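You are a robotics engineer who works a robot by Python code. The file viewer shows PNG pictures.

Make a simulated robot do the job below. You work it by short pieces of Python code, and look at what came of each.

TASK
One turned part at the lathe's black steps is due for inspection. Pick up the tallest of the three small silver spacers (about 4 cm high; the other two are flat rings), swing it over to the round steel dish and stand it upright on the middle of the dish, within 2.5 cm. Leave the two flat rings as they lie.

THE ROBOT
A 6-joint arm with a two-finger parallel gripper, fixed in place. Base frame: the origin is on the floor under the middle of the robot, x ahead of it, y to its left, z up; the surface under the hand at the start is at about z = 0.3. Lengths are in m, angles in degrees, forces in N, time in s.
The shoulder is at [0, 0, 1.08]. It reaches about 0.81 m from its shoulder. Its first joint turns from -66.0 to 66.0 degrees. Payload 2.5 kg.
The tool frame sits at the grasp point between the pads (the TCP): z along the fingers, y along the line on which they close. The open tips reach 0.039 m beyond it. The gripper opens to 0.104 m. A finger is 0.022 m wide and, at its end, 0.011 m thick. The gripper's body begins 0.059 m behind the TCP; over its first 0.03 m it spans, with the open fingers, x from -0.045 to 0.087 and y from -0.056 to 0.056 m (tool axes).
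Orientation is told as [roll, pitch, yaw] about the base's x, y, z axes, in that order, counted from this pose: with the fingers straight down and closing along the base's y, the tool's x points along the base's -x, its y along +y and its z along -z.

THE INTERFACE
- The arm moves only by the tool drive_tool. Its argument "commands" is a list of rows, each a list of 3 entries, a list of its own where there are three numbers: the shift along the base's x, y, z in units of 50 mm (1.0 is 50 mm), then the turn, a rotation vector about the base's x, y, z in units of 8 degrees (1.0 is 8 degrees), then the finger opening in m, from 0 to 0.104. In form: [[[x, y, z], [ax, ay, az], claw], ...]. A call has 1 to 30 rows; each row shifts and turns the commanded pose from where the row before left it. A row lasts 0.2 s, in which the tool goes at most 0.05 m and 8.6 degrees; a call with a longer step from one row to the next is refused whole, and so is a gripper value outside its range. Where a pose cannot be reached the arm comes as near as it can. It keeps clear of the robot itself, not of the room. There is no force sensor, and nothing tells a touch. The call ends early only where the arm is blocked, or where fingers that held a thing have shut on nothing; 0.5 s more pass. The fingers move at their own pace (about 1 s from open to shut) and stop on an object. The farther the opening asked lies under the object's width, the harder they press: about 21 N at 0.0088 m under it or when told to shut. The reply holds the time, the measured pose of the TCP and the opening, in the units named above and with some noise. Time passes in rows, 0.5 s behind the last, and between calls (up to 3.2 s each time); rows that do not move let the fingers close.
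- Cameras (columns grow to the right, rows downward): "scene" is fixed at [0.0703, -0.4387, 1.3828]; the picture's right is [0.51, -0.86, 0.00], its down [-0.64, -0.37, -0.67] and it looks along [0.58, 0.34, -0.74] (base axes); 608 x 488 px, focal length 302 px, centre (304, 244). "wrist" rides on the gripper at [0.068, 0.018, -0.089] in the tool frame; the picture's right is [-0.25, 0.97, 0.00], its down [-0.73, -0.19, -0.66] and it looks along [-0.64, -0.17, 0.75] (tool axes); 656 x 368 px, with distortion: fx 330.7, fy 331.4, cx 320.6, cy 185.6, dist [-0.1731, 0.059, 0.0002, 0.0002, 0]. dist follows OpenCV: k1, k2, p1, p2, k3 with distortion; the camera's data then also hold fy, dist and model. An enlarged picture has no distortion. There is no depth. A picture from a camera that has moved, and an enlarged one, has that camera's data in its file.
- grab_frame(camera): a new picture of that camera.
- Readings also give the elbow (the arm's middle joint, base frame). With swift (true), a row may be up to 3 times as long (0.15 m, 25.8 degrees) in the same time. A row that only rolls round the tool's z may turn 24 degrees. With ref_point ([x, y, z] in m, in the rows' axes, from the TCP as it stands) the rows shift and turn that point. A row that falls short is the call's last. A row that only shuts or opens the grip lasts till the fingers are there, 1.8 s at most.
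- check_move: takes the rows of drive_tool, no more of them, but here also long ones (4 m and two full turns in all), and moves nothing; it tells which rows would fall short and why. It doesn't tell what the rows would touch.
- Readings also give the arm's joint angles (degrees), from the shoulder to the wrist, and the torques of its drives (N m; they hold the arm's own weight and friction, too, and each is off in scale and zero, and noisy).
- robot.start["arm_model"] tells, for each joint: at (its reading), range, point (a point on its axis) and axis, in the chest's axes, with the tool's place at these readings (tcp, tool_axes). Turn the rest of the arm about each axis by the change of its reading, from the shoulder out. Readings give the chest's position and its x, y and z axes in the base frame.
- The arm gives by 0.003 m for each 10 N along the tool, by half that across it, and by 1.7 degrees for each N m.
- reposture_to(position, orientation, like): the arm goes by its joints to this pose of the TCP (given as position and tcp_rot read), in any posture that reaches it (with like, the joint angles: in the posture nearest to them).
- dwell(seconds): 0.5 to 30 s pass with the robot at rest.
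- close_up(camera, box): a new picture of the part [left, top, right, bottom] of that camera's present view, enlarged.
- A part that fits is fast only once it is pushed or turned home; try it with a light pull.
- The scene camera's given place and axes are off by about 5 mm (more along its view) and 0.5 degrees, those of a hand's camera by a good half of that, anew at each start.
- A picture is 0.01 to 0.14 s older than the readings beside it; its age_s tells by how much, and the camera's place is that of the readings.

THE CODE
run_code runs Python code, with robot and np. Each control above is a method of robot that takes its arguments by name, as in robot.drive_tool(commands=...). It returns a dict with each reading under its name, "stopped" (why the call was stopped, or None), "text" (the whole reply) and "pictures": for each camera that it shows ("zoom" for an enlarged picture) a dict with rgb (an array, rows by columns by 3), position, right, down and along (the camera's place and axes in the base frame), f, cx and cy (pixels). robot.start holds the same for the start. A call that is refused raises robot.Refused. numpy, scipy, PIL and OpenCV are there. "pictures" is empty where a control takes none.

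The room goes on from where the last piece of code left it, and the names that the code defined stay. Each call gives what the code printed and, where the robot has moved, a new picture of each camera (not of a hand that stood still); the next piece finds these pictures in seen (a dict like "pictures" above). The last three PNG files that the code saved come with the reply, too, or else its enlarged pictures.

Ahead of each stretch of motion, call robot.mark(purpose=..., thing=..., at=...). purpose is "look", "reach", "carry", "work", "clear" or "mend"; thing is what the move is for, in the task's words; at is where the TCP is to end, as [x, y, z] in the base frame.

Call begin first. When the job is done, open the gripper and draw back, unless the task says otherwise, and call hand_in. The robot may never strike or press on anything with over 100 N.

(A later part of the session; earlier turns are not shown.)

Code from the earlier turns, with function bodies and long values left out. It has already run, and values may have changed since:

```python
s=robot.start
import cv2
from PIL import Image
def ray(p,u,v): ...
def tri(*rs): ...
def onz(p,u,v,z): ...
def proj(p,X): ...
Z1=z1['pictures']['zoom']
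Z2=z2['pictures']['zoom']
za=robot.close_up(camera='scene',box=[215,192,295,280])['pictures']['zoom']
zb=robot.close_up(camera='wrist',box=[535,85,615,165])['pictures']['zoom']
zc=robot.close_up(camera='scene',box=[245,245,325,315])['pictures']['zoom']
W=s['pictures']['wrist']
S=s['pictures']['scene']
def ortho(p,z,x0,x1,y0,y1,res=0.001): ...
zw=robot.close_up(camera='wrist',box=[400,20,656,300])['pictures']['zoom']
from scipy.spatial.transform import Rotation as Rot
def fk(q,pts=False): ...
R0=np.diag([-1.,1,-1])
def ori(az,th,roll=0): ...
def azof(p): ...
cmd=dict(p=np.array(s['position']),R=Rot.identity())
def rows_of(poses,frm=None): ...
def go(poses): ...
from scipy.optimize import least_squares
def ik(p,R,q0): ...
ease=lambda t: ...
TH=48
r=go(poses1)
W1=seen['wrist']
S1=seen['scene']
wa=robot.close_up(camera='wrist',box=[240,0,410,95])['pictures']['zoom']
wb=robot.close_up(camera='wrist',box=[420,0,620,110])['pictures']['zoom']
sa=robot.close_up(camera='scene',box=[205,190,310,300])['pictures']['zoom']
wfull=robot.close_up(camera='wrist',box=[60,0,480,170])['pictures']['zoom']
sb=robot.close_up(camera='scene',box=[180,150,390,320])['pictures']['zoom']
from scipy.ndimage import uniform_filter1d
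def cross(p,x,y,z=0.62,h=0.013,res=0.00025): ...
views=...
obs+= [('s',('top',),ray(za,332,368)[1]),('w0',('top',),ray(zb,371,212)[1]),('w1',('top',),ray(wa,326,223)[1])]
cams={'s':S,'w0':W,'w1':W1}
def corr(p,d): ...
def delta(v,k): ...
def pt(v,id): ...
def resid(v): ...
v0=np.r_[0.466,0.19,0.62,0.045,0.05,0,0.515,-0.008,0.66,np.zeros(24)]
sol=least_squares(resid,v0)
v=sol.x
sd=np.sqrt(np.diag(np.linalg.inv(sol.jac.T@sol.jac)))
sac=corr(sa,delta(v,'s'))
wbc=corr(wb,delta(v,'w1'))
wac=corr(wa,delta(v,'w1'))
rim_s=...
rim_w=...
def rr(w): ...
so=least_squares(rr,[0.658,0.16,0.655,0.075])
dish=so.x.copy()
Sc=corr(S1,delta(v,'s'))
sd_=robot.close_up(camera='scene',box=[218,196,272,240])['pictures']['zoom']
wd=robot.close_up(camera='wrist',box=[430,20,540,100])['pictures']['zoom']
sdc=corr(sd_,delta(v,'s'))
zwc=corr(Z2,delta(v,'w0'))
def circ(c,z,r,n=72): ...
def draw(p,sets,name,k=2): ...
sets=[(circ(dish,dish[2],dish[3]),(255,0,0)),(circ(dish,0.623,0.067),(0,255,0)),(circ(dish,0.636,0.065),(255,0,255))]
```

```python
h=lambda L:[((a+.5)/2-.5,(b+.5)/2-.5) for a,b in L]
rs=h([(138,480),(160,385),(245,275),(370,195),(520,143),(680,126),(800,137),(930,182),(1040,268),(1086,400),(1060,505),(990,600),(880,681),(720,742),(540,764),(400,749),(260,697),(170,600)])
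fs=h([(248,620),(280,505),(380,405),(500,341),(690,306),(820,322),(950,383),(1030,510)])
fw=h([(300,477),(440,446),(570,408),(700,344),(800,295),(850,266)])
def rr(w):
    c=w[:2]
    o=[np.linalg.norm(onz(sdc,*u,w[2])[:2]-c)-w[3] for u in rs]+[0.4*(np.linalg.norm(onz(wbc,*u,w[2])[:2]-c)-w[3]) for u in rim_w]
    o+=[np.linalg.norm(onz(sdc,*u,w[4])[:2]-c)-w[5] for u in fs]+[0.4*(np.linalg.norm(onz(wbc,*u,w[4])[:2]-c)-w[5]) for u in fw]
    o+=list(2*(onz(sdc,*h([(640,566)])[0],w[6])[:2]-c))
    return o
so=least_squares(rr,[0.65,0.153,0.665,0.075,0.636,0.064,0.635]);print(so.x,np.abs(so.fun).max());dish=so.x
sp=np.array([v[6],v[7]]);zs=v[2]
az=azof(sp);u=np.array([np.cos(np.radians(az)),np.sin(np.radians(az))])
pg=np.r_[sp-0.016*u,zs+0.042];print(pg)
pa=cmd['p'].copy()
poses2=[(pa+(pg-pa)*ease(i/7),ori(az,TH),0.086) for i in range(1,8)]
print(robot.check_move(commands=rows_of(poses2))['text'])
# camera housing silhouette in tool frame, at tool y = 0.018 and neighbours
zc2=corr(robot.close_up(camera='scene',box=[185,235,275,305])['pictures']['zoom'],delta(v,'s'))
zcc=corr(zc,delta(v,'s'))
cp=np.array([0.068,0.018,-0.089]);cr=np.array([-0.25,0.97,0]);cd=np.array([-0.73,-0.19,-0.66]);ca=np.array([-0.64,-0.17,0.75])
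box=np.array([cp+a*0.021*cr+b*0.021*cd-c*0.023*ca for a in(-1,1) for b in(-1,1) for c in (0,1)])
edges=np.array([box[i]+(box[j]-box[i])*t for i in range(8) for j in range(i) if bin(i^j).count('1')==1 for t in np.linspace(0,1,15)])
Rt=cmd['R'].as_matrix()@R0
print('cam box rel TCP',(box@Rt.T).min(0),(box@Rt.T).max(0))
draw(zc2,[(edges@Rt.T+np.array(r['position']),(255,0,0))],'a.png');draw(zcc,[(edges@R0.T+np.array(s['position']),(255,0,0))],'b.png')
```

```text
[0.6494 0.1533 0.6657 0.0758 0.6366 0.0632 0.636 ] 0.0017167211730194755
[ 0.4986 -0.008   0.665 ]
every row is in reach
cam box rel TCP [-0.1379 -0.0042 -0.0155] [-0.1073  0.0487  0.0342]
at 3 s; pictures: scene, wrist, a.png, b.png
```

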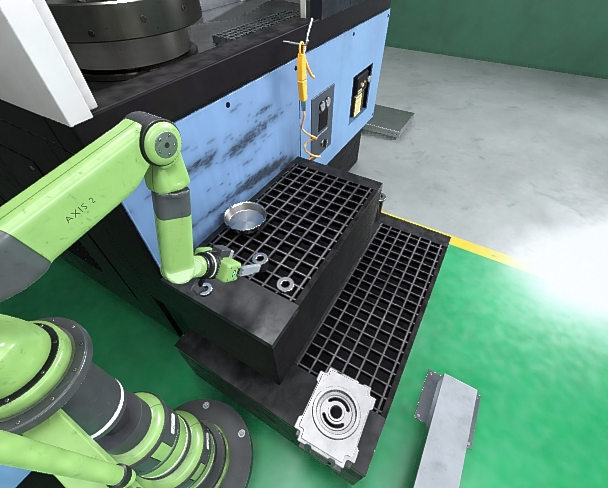

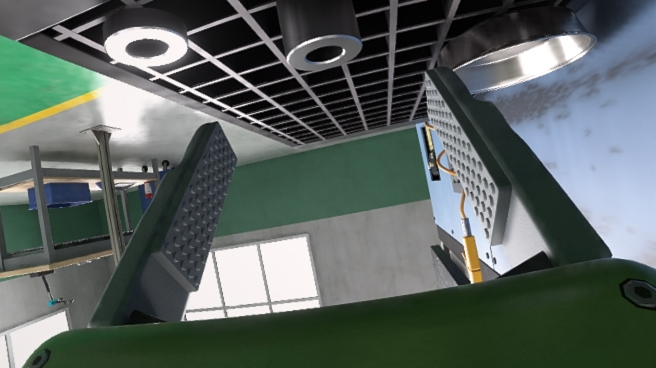

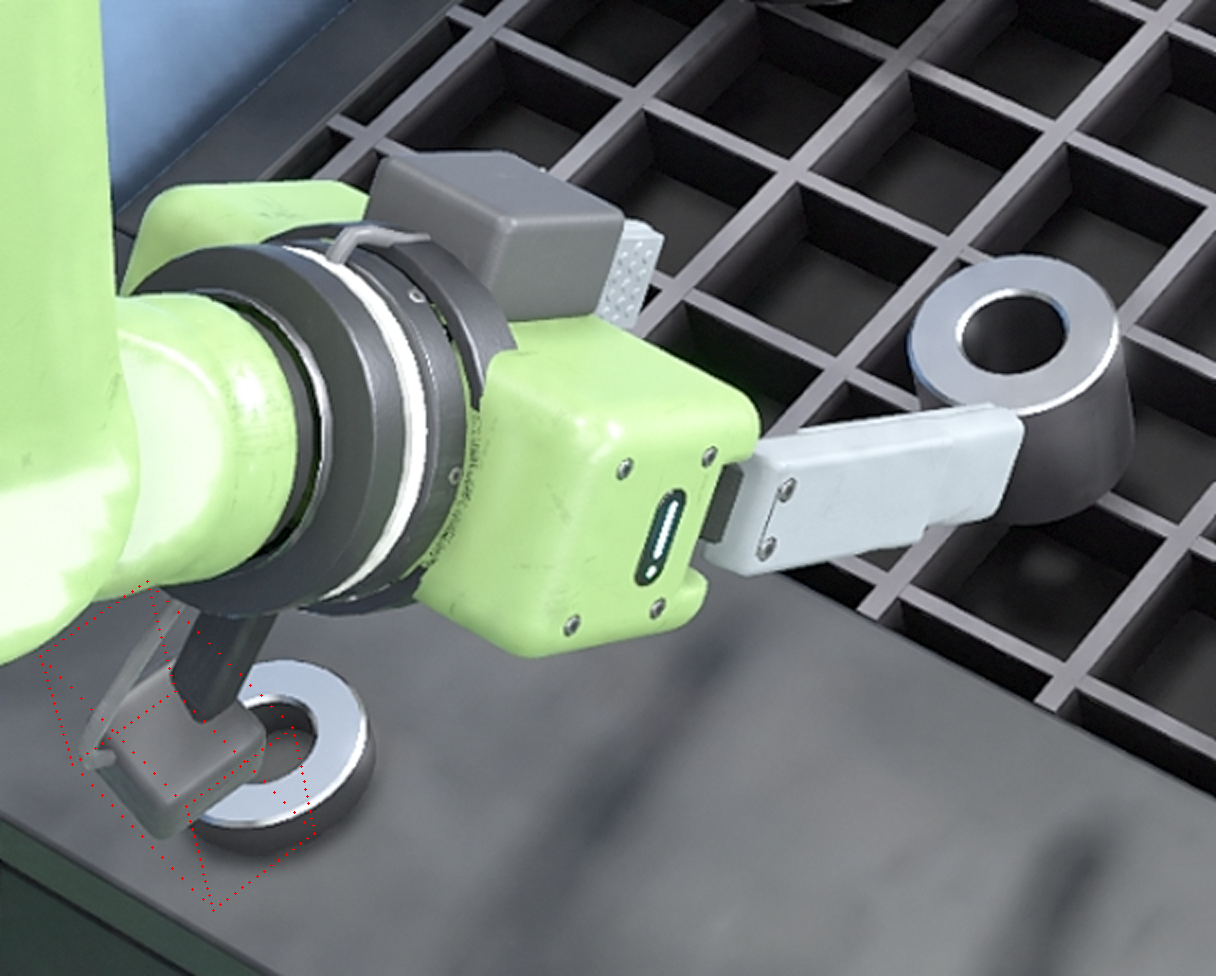

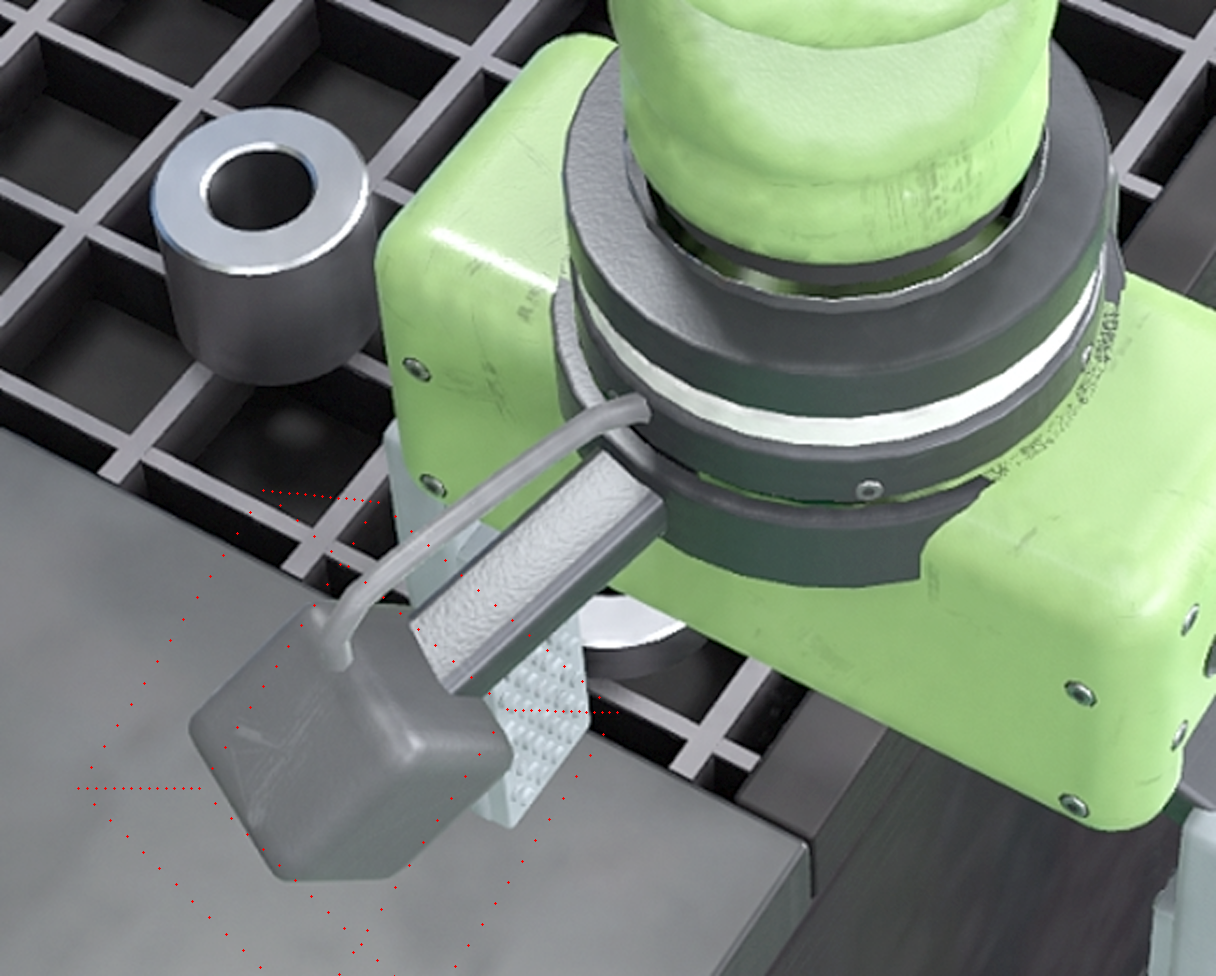

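```python
pg=np.r_[sp-0.014*u,zs+0.0415]
poses2=[(pa+(pg-pa)*ease(i/7),ori(az,TH),0.086) for i in range(1,8)]
robot.mark(purpose='reach',thing='tallest silver spacer',at=pg.round(4).tolist())
r=go(poses2)
```

```text
t: 4.7
position: [0.5, -0.0076, 0.6633]
tcp_rot: [-0.1, -47.9, -1.0]
gripper_width: 0.0859
joint angles: [0.7, 86.2, 0.0, 96.6, 16.3, -59.4, 15.9]
joint torques: [0.36, -11.02, 0.92, -0.84, -0.04, -0.55, -0.02]
elbow: [0.3343, -0.0004, 1.0748]
joints allow a turn about the tool's z of: [150.0, -180.0]
chest position: [0.0007, -0.0001, 1.0797]
chest axes: [[1.0, 0.0, 0.0], [0.0, 1.0, 0.0], [0.0, 0.0, 1.0]]
stopped None cmd [ 0.5006 -0.008   0.6645] [  0.   -48.    -0.92]
at 5 s; pictures: scene, wrist
```

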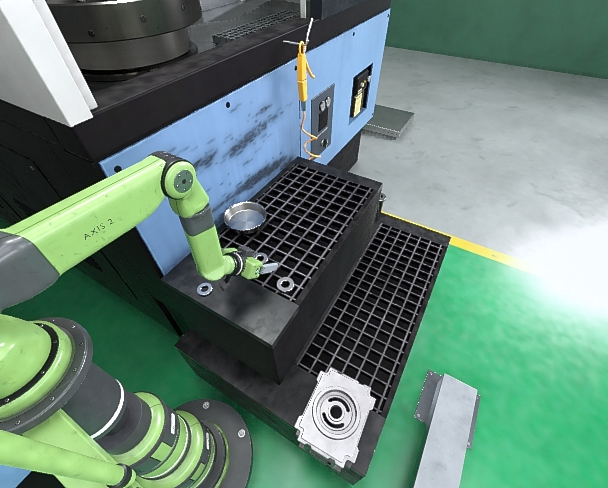

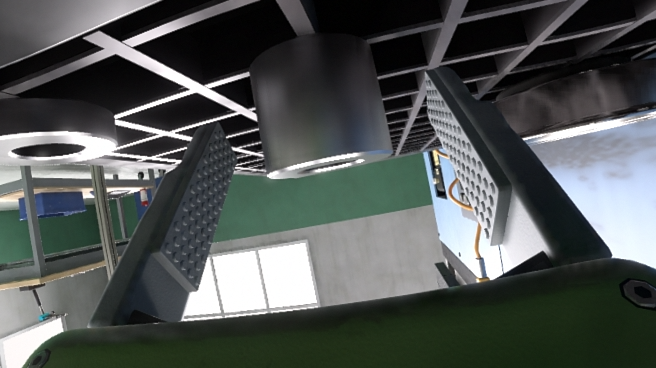

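```python
W2=seen['wrist'];W2c=corr(W2,v[15:21]);rg=r
Rt=Rot.from_euler('xyz',r['tcp_rot'],degrees=True).as_matrix()@R0
pads=np.array([[x,y,z] for y in(-.043,.043) for x in(-.011,.011) for z in np.linspace(-.02,.039,20)])@Rt.T+np.array(r['position'])
draw(W2c,[(circ(sp,zs,.024),(255,0,0)),(circ(sp,v[8],.024),(255,0,0)),(pads,(255,255,0)),(circ(dish,dish[2],dish[3]),(255,0,0)),(circ(dish,dish[4],dish[5]),(0,255,0))],'a.png')
we=robot.close_up(camera='wrist',box=[476,45,656,150])['pictures']['zoom']
draw(corr(we,v[15:21]),[(circ(dish,dish[2],dish[3]),(255,0,0)),(circ(dish,dish[4],dish[5]),(0,255,0)),(circ(dish,zs,0.04),(0,255,255))],'b.png')
```

```text
at 5 s; pictures: a.png, b.png
```

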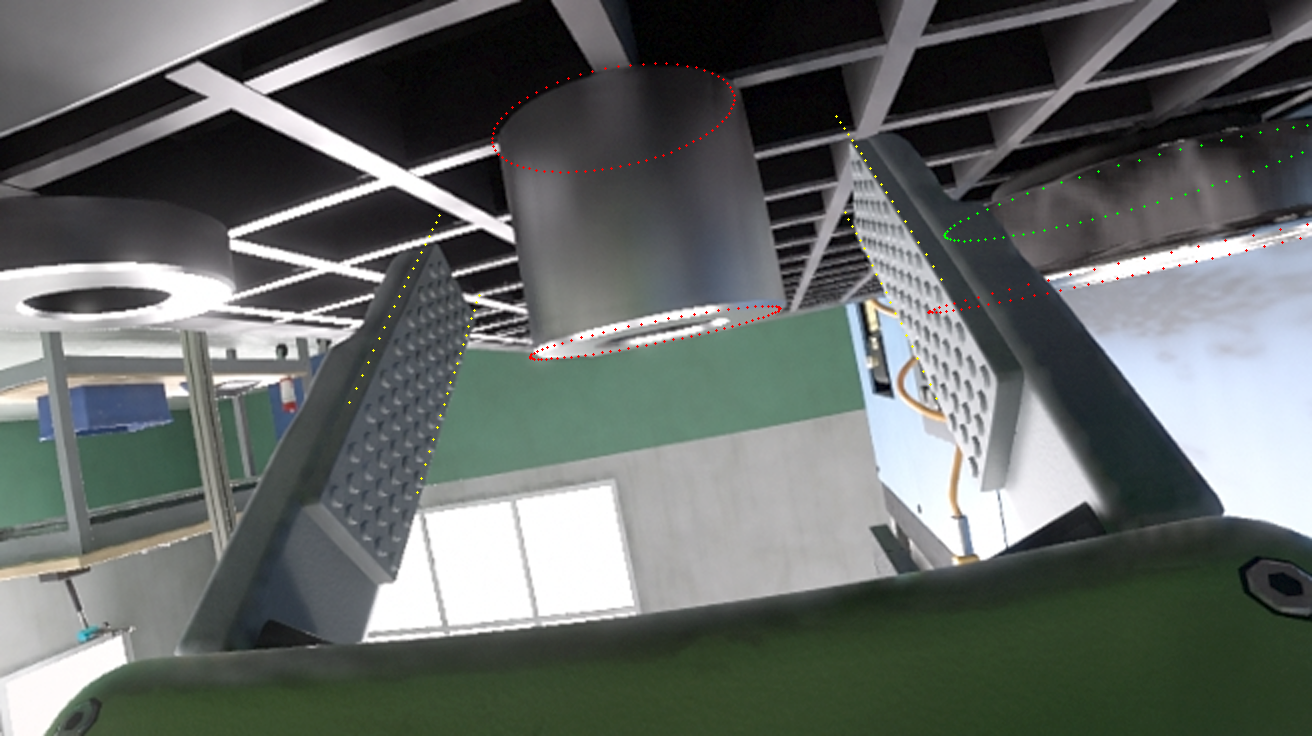

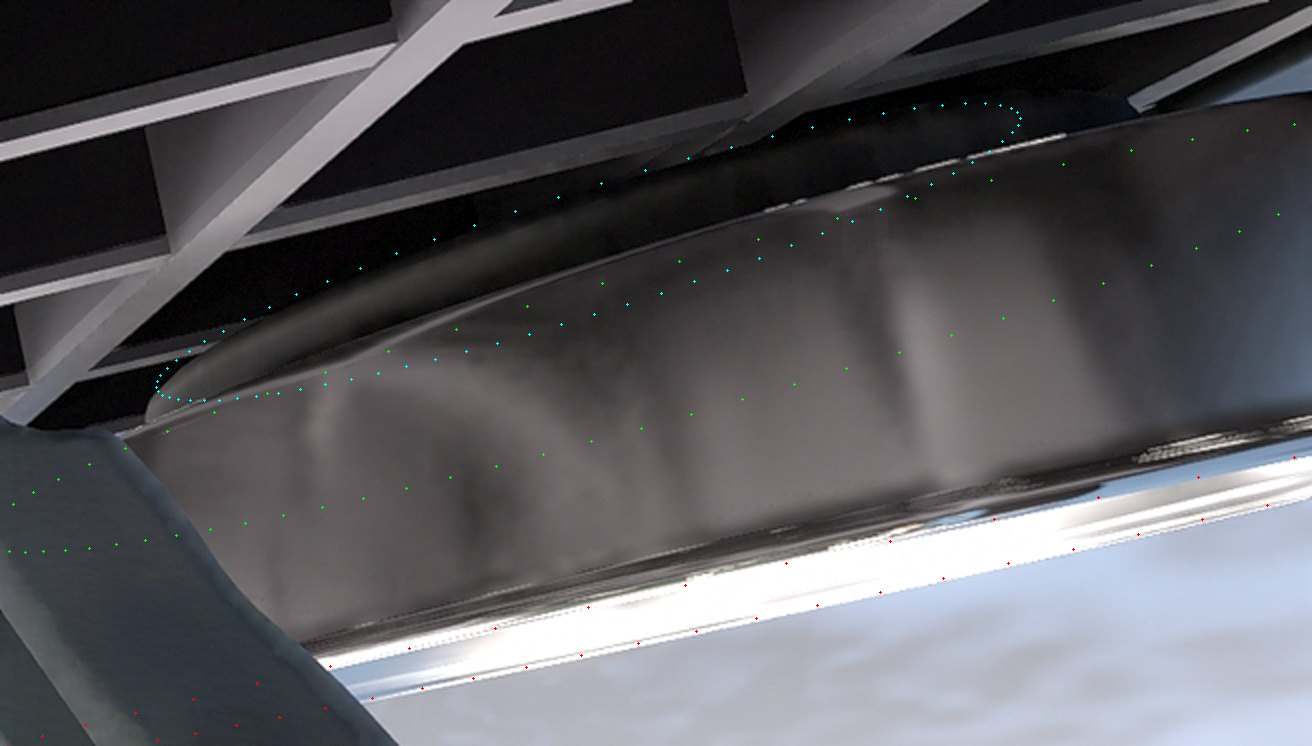

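```python
r=go([(pg,ori(az,TH),0.0)])
```

```text
t: 6.1
position: [0.4999, -0.0075, 0.6634]
tcp_rot: [-0.2, -47.9, -0.9]
gripper_width: 0.0465
joint angles: [0.7, 86.2, 0.0, 96.6, 16.4, -59.5, 15.8]
joint torques: [-0.06, -11.11, 0.99, -1.15, -0.07, -0.33, -0.04]
elbow: [0.3343, -0.0004, 1.0748]
joints allow a turn about the tool's z of: [150.0, -180.0]
chest position: [0.0007, -0.0001, 1.0797]
chest axes: [[1.0, 0.0, 0.0], [0.0, 1.0, 0.0], [0.0, 0.0, 1.0]]
stopped None cmd [ 0.5006 -0.008   0.6645] [  0.   -48.    -0.92]
at 6 s; pictures: scene, wrist
```

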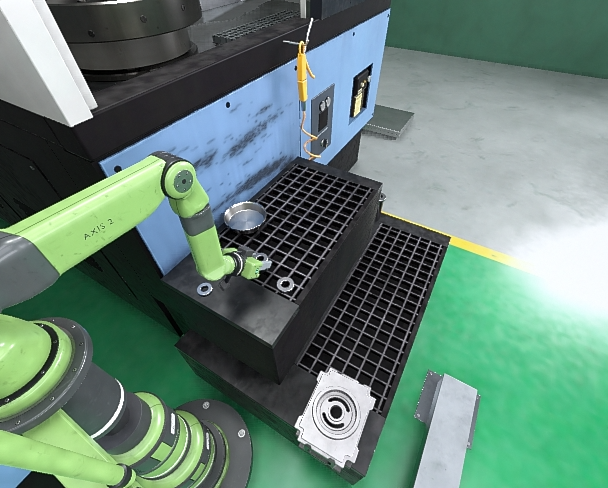

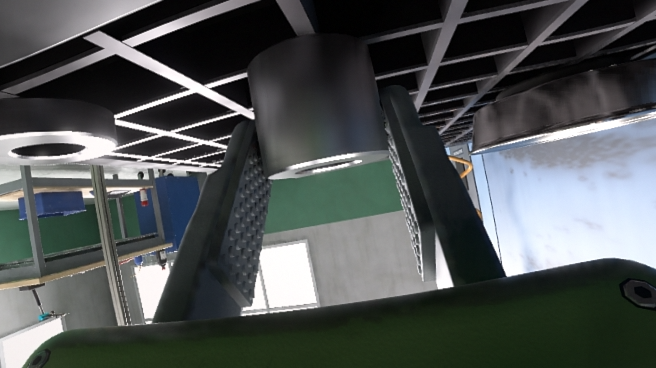

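```python
W3=seen['wrist'];rgrip=r
dc=dish[:2];az2=azof(dc);u2=np.array([np.cos(np.radians(az2)),np.sin(np.radians(az2))])
pp=np.r_[dc-0.0145*u2,pg[2]+(0.6362-zs)]
ph=pp+[0,0,0.028]
from math import comb
ctrl=np.array([pg,pg+[0,0,0.075],pg+[0.01,0.01,0.105],np.r_[pp[:2]-0.012,pg[2]+0.105],np.r_[pp[:2],pg[2]+0.09],ph])
tt=np.linspace(0,1,400);B=sum(comb(5,i)*(tt**i*(1-tt)**(5-i))[:,None]*ctrl[i] for i in range(6))
L=np.r_[0,np.cumsum(np.linalg.norm(np.diff(B,axis=0),axis=1))]
n=18;poses3=[];q=np.array(r['joint angles'])
for i in range(1,n+1):
    l=ease(i/n)*L[-1];p=np.array([np.interp(l,L,B[:,k]) for k in range(3)])
    poses3.append((p,ori(azof(p),TH),0.0));q,e=ik(p,poses3[-1][1],q)
    print(p,round(np.linalg.norm(p[:2]-pp[:2]),3),'bottom over rim',round(p[2]-0.0415-dish[2],3),q.round(1))
c=robot.check_move(commands=rows_of(poses3))['text'];print(c)
if 'every row is in reach' in c:
    robot.mark(purpose='carry',thing='tallest silver spacer to the middle of the round steel dish',at=pp.round(4).tolist())
    r=go(poses3)
```

```text
[ 0.5006 -0.008   0.6671] 0.208 bottom over rim -0.04 [  0.9  85.7   0.   97.   15.9 -59.3  15.9]
[ 0.5006 -0.0079  0.6745] 0.208 bottom over rim -0.033 [  0.9  84.4  -0.   98.3  15.9 -59.2  15.9]
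[ 0.5011 -0.0074  0.6861] 0.207 bottom over rim -0.021 [  0.8  82.4   0.  100.1  15.8 -59.   15.8]
[ 0.5029 -0.0054  0.7011] 0.204 bottom over rim -0.006 [  0.6  79.8   0.  102.1  15.6 -58.3  15.6]
[0.5076 0.     0.7179] 0.197 bottom over rim 0.011 [ -0.   77.    0.  103.5  15.1 -56.6  15.1]
[0.5166 0.0105 0.7331] 0.183 bottom over rim 0.026 [ -1.2  74.6   0.  103.5  14.2 -53.7  14.2]
[0.5292 0.0254 0.7443] 0.164 bottom over rim 0.037 [ -2.8  73.    0.  101.9  13.1 -49.9  13.1]
[0.5438 0.0425 0.7516] 0.141 bottom over rim 0.044 [ -4.5  72.4   0.   99.   11.9 -45.7  11.9]
[0.5592 0.0608 0.7559] 0.117 bottom over rim 0.049 [ -6.2  72.5   0.   95.1  10.7 -41.4  10.7]
[0.5748 0.0793 0.7577] 0.093 bottom over rim 0.051 [ -7.9  73.2   0.   90.6   9.5 -36.9   9.5]
[0.5901 0.0974 0.7573] 0.069 bottom over rim 0.05 [ -9.4  74.6  -0.   85.5   8.3 -32.5   8.3]
[0.6046 0.1144 0.7545] 0.047 bottom over rim 0.047 [-10.7  76.5  -0.   79.9   7.2 -28.3   7.2]
[0.6175 0.1295 0.7489] 0.027 bottom over rim 0.042 [-11.8  78.9  -0.   74.1   6.2 -24.3   6.2]
[0.6276 0.1413 0.7395] 0.012 bottom over rim 0.032 [-12.7  81.8  -0.   68.4   5.3 -21.    5.3]
[0.6333 0.1478 0.7271] 0.003 bottom over rim 0.02 [-13.1  84.8  -0.   63.7   4.8 -19.1   4.8]
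[0.635  0.1497 0.7157] 0.0 bottom over rim 0.009 [-13.3  87.1  -0.   60.9   4.6 -18.4   4.6]
[0.6352 0.15   0.7083] 0.0 bottom over rim 0.001 [-13.3  88.4  -0.   59.3   4.6 -18.2   4.6]
[0.6353 0.15   0.7057] 0.0 bottom over rim -0.001 [-13.3  88.9  -0.   58.8   4.6 -18.2   4.6]
every row is in reach
t: 10.2
position: [0.6344, 0.15, 0.7052]
tcp_rot: [-0.3, -48.2, 13.3]
gripper_width: 0.0465
joint angles: [-13.3, 89.0, 0.0, 59.0, 5.2, -18.8, 4.2]
joint torques: [-0.63, -16.17, 0.71, -7.36, -0.03, -1.05, -0.01]
elbow: [0.3215, 0.0758, 1.0569]
joints allow a turn about the tool's z of: [170.0, -180.0]
chest position: [0.0008, -0.0001, 1.0797]
chest axes: [[1.0, 0.0, -0.0001], [0.0, 1.0, 0.0], [0.0001, 0.0, 1.0]]
stopped None cmd [0.6353 0.15   0.7057] [ -0.   -48.    13.28]
at 10 s; pictures: scene, wrist
```

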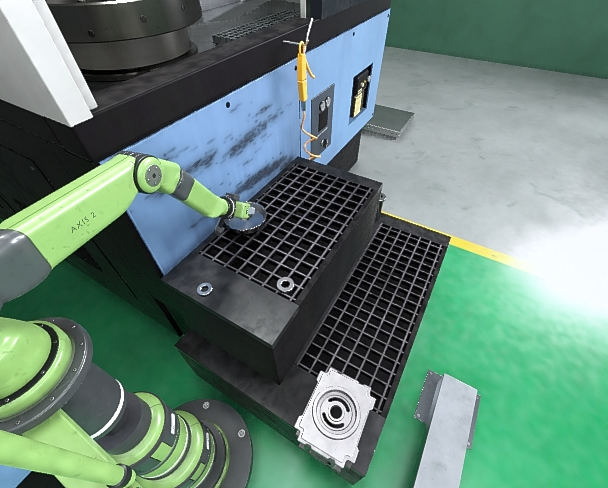

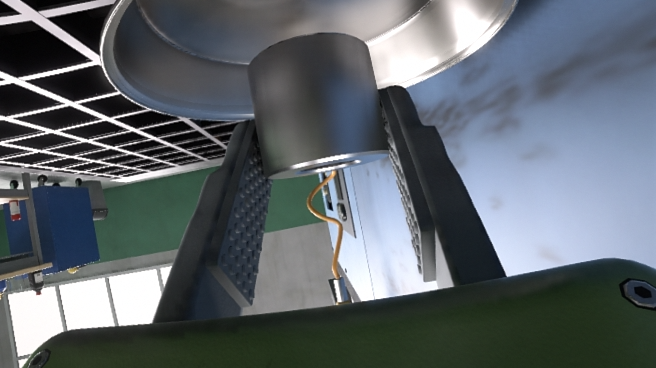

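```python
W4=seen['wrist'];W4c=corr(W4,v[15:21])
def T(r): return np.array(r['position']),Rot.from_euler('xyz',r['tcp_rot'],degrees=True)
def ride(X,r):
    a,Ra=T(rgrip);b,Rb=T(r);return (Rb*Ra.inv()).apply(X-a)+b
sets=[(ride(circ(sp,zs,.024),r),(255,255,0)),(ride(circ(sp,v[8],.024),r),(255,255,0)),(circ(dish,dish[2],dish[3],200),(255,0,0)),(circ(dish,dish[4],dish[5],200),(0,255,0))]
draw(W4c,sets,'a.png')
print(ride(np.r_[sp,zs],r))
draw(corr(robot.close_up(camera='scene',box=[200,178,280,243])['pictures']['zoom'],delta(v,'s')),sets,'b.png')
```

```text
[0.649  0.1528 0.6648]
at 10 s; pictures: a.png, b.png
```

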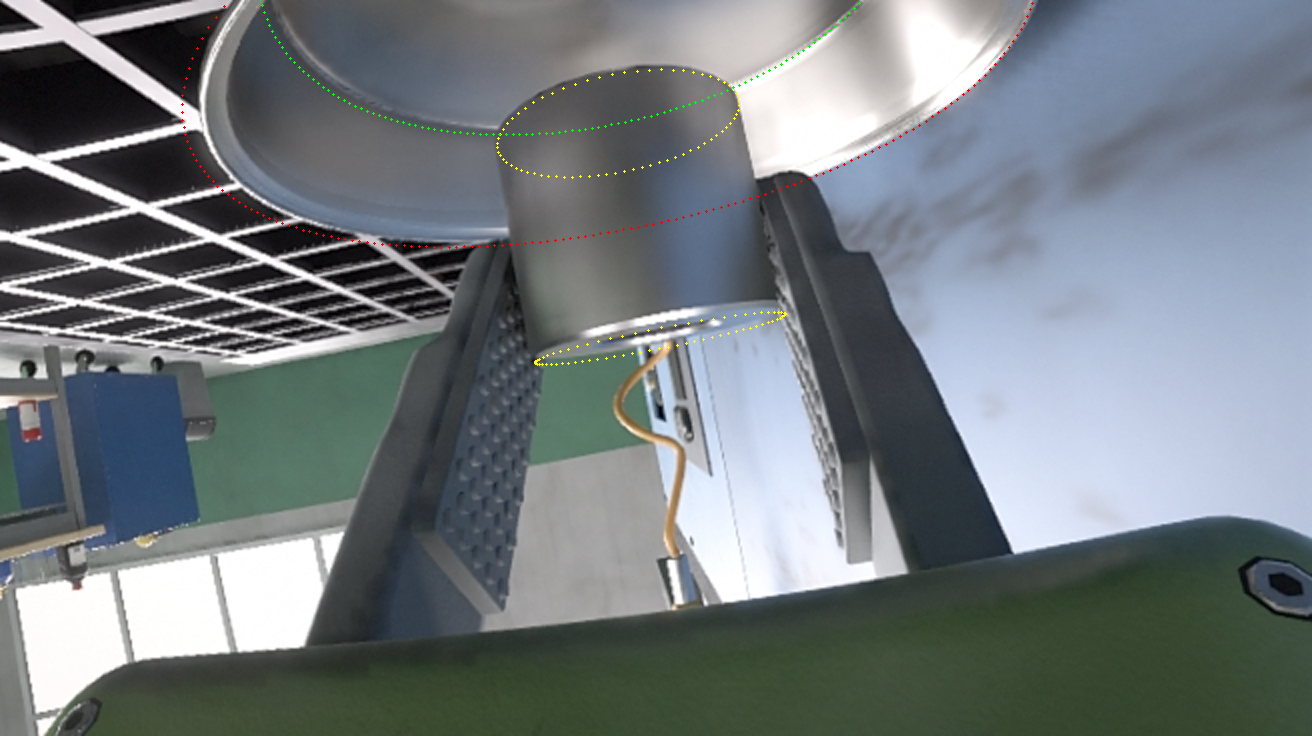

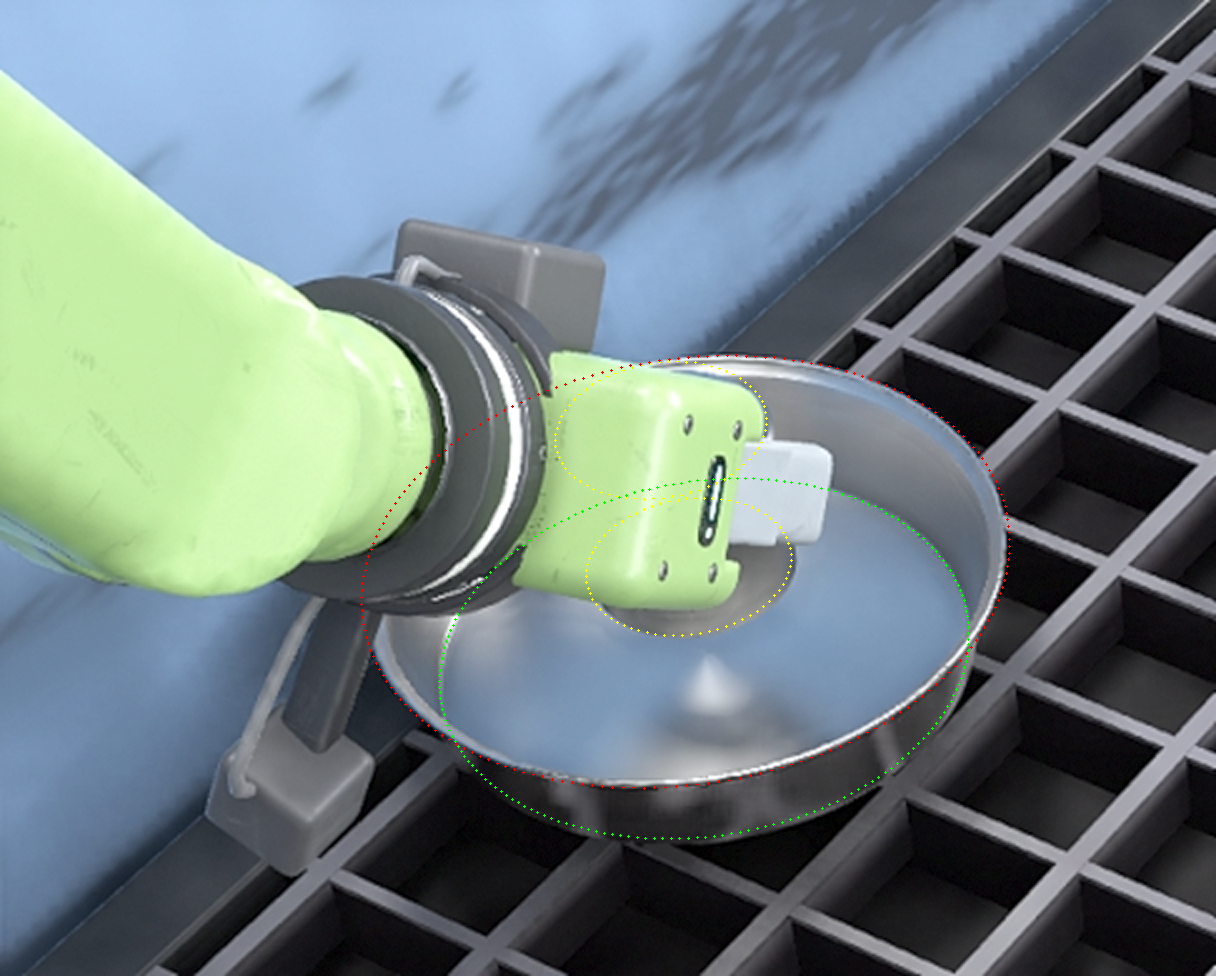

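```python
pa=cmd['p'].copy();pf=pa+[0,0.001,-0.0292]
robot.mark(purpose='carry',thing='tallest silver spacer to the middle of the round steel dish',at=pf.round(4).tolist())
ps=[pa+(pf-pa)*f for f in (0.15,0.45,0.72,0.88,0.96,1.0)]
r=go([(p,ori(azof(p),TH),0.0) for p in ps])
print(ride(np.r_[sp,zs],r))
```

```text
t: 11.6
position: [0.635, 0.151, 0.6777]
tcp_rot: [0.0, -48.3, 13.4]
gripper_width: 0.0465
joint angles: [-13.4, 94.4, 0.0, 52.5, 4.8, -17.7, 4.2]
joint torques: [-0.23, -12.64, 0.95, -4.13, 0.11, -0.46, -0.15]
elbow: [0.3184, 0.0733, 1.0281]
joints allow a turn about the tool's z of: [170.0, -180.0]
chest position: [0.0007, -0.0001, 1.0797]
chest axes: [[1.0, 0.0, 0.0], [0.0, 1.0, 0.0], [0.0, 0.0, 1.0]]
stopped None cmd [0.6353 0.151  0.6765] [ -0.   -48.    13.37]
[0.6496 0.1541 0.6374]
at 12 s; pictures: scene, wrist
```

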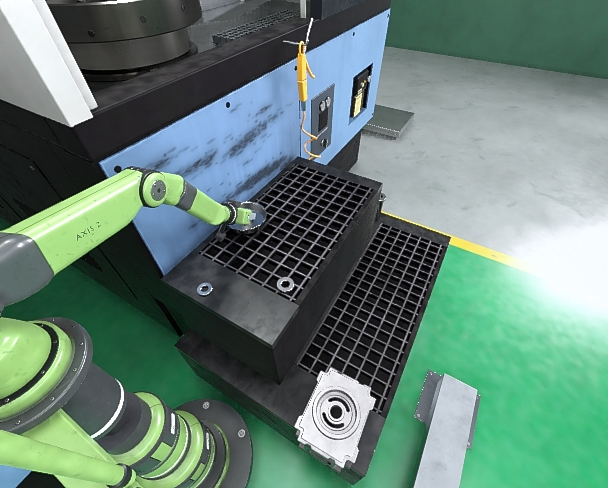

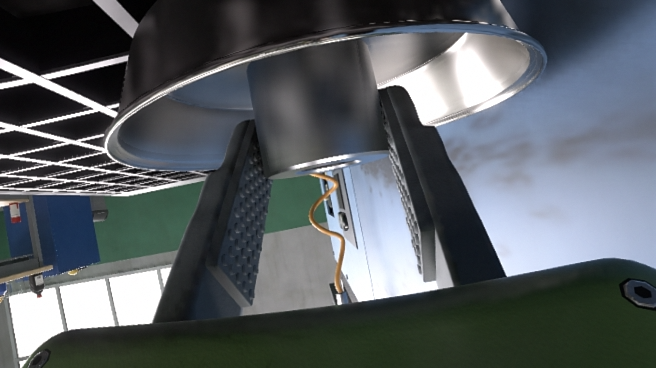

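```python
pa=cmd['p'].copy();Rr=cmd['R'];u3=pa[:2]/np.linalg.norm(pa[:2])
pe=pa+np.r_[-0.105*u3,0.10]
robot.mark(purpose='clear',thing='tallest silver spacer',at=pe.round(4).tolist())
poses=[(pa,Rr,0.074)]+[(pa+(pe-pa)*ease(i/8),Rr,0.074) for i in range(1,9)]
r=go(poses)
```

```text
t: 14.3
position: [0.5324, 0.1252, 0.777]
tcp_rot: [-0.3, -47.9, 13.4]
gripper_width: 0.0736
joint angles: [-13.4, 68.3, 0.0, 101.3, 11.6, -43.6, 11.0]
joint torques: [-0.76, -11.7, 0.5, -2.61, -0.01, -0.54, -0.07]
elbow: [0.307, 0.0723, 1.1785]
joints allow a turn about the tool's z of: [160.0, -180.0]
chest position: [0.0007, -0.0001, 1.0797]
chest axes: [[1.0, 0.0, 0.0], [0.0, 1.0, 0.0], [0.0, 0.0, 1.0]]
stopped None cmd [0.5331 0.1267 0.7765] [ -0.   -48.    13.37]
at 14 s; pictures: scene, wrist
```

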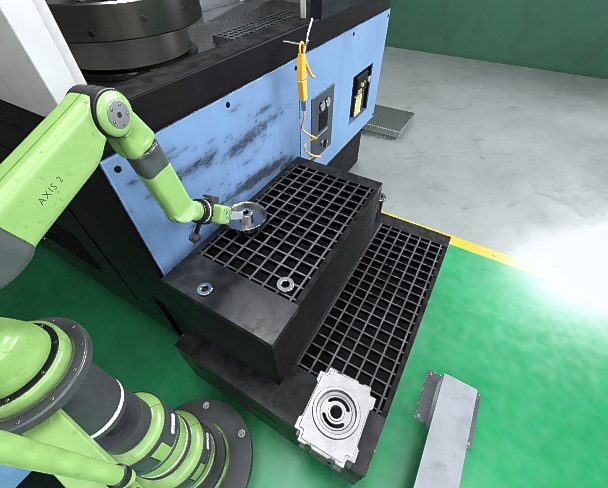

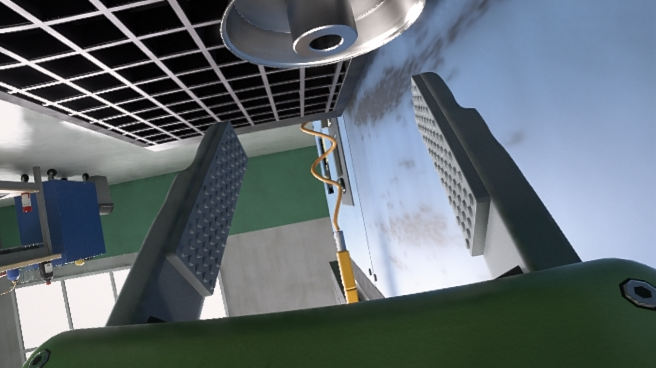

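```python
sets=[(circ(dish,dish[2],dish[3],200),(255,0,0)),(circ(dish,0.6365,.024),(255,255,0)),(circ(dish,0.6785,.024),(255,255,0))]
f1=corr(robot.close_up(camera='scene',box=[218,196,272,240])['pictures']['zoom'],delta(v,'s'));draw(f1,sets,'a.png')
f2=corr(robot.close_up(camera='scene',box=[180,190,320,310])['pictures']['zoom'],delta(v,'s'))
draw(f2,[(circ([0.3558,0.0815],0.635,.023),(255,0,0)),(circ([0.4897,-0.1175],0.638,.026),(255,0,0))],'b.png')
print('top centre by wrist',onz(corr(seen['wrist'],v[15:21]),325,42,0.6785),'dish',dish[:2])
```

```text
top centre by wrist [0.6505 0.1531 0.6785] dish [0.6494 0.1533]
at 14 s; pictures: a.png, b.png
```

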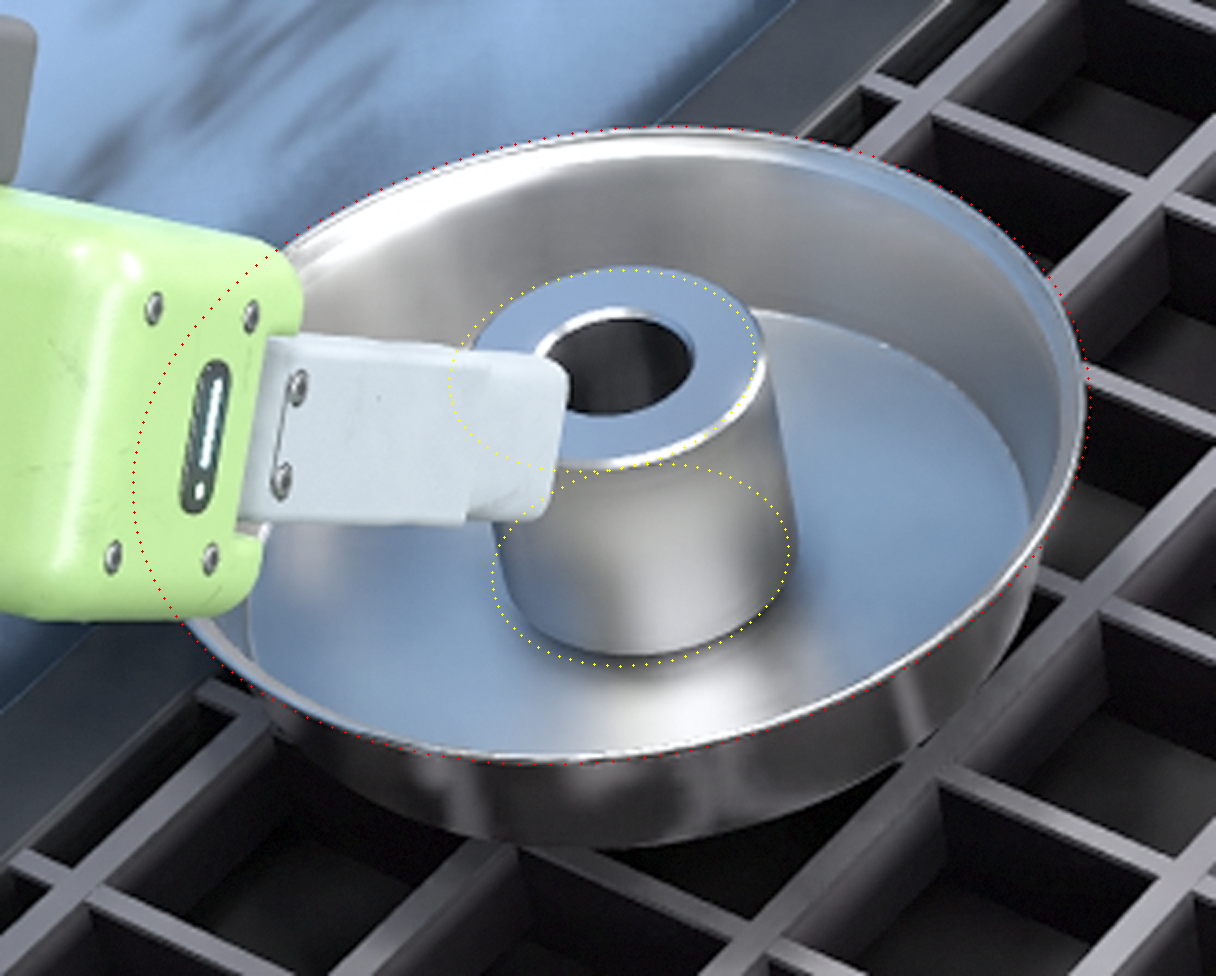

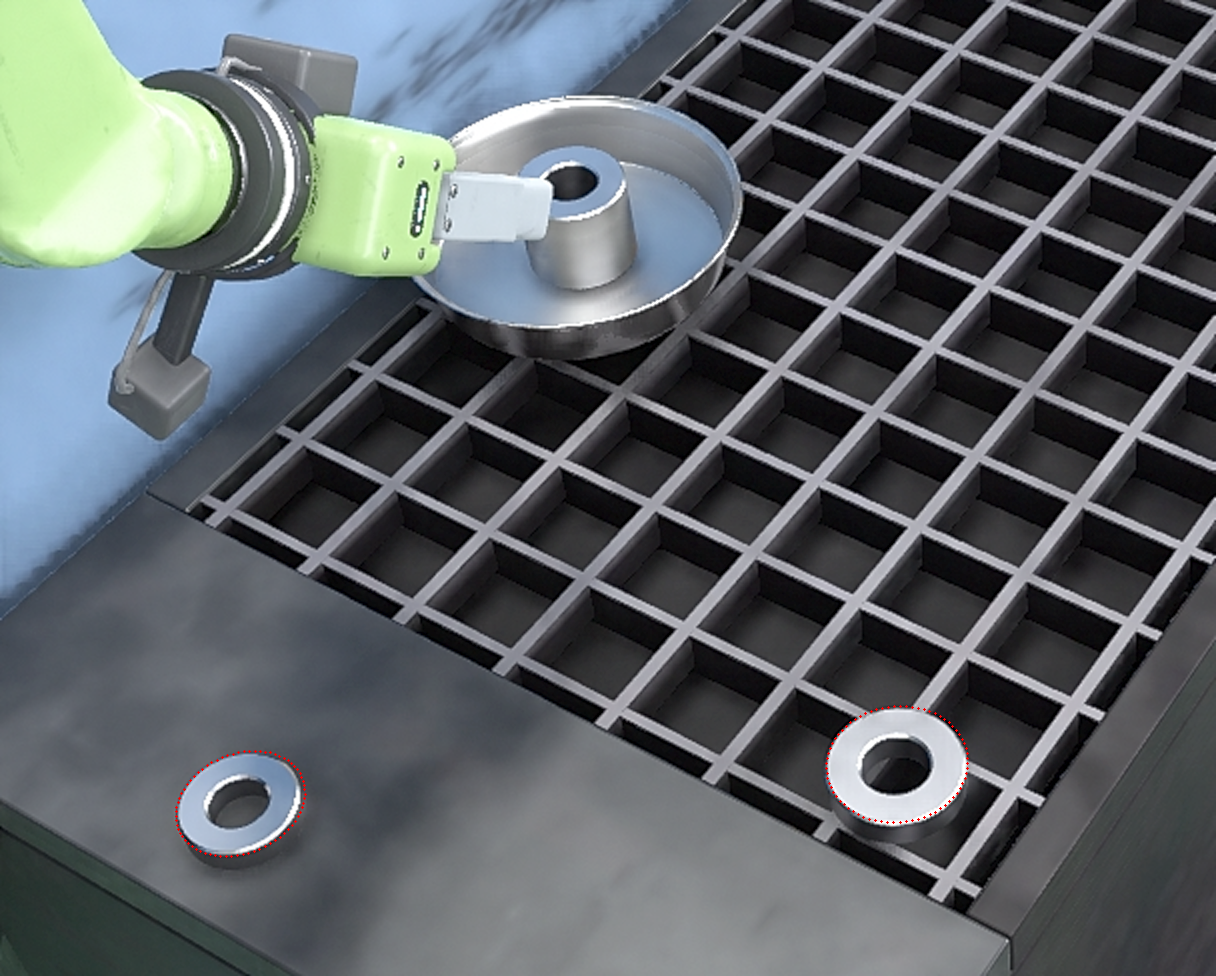

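Request:
hand_in()

```text
Handed in.
```

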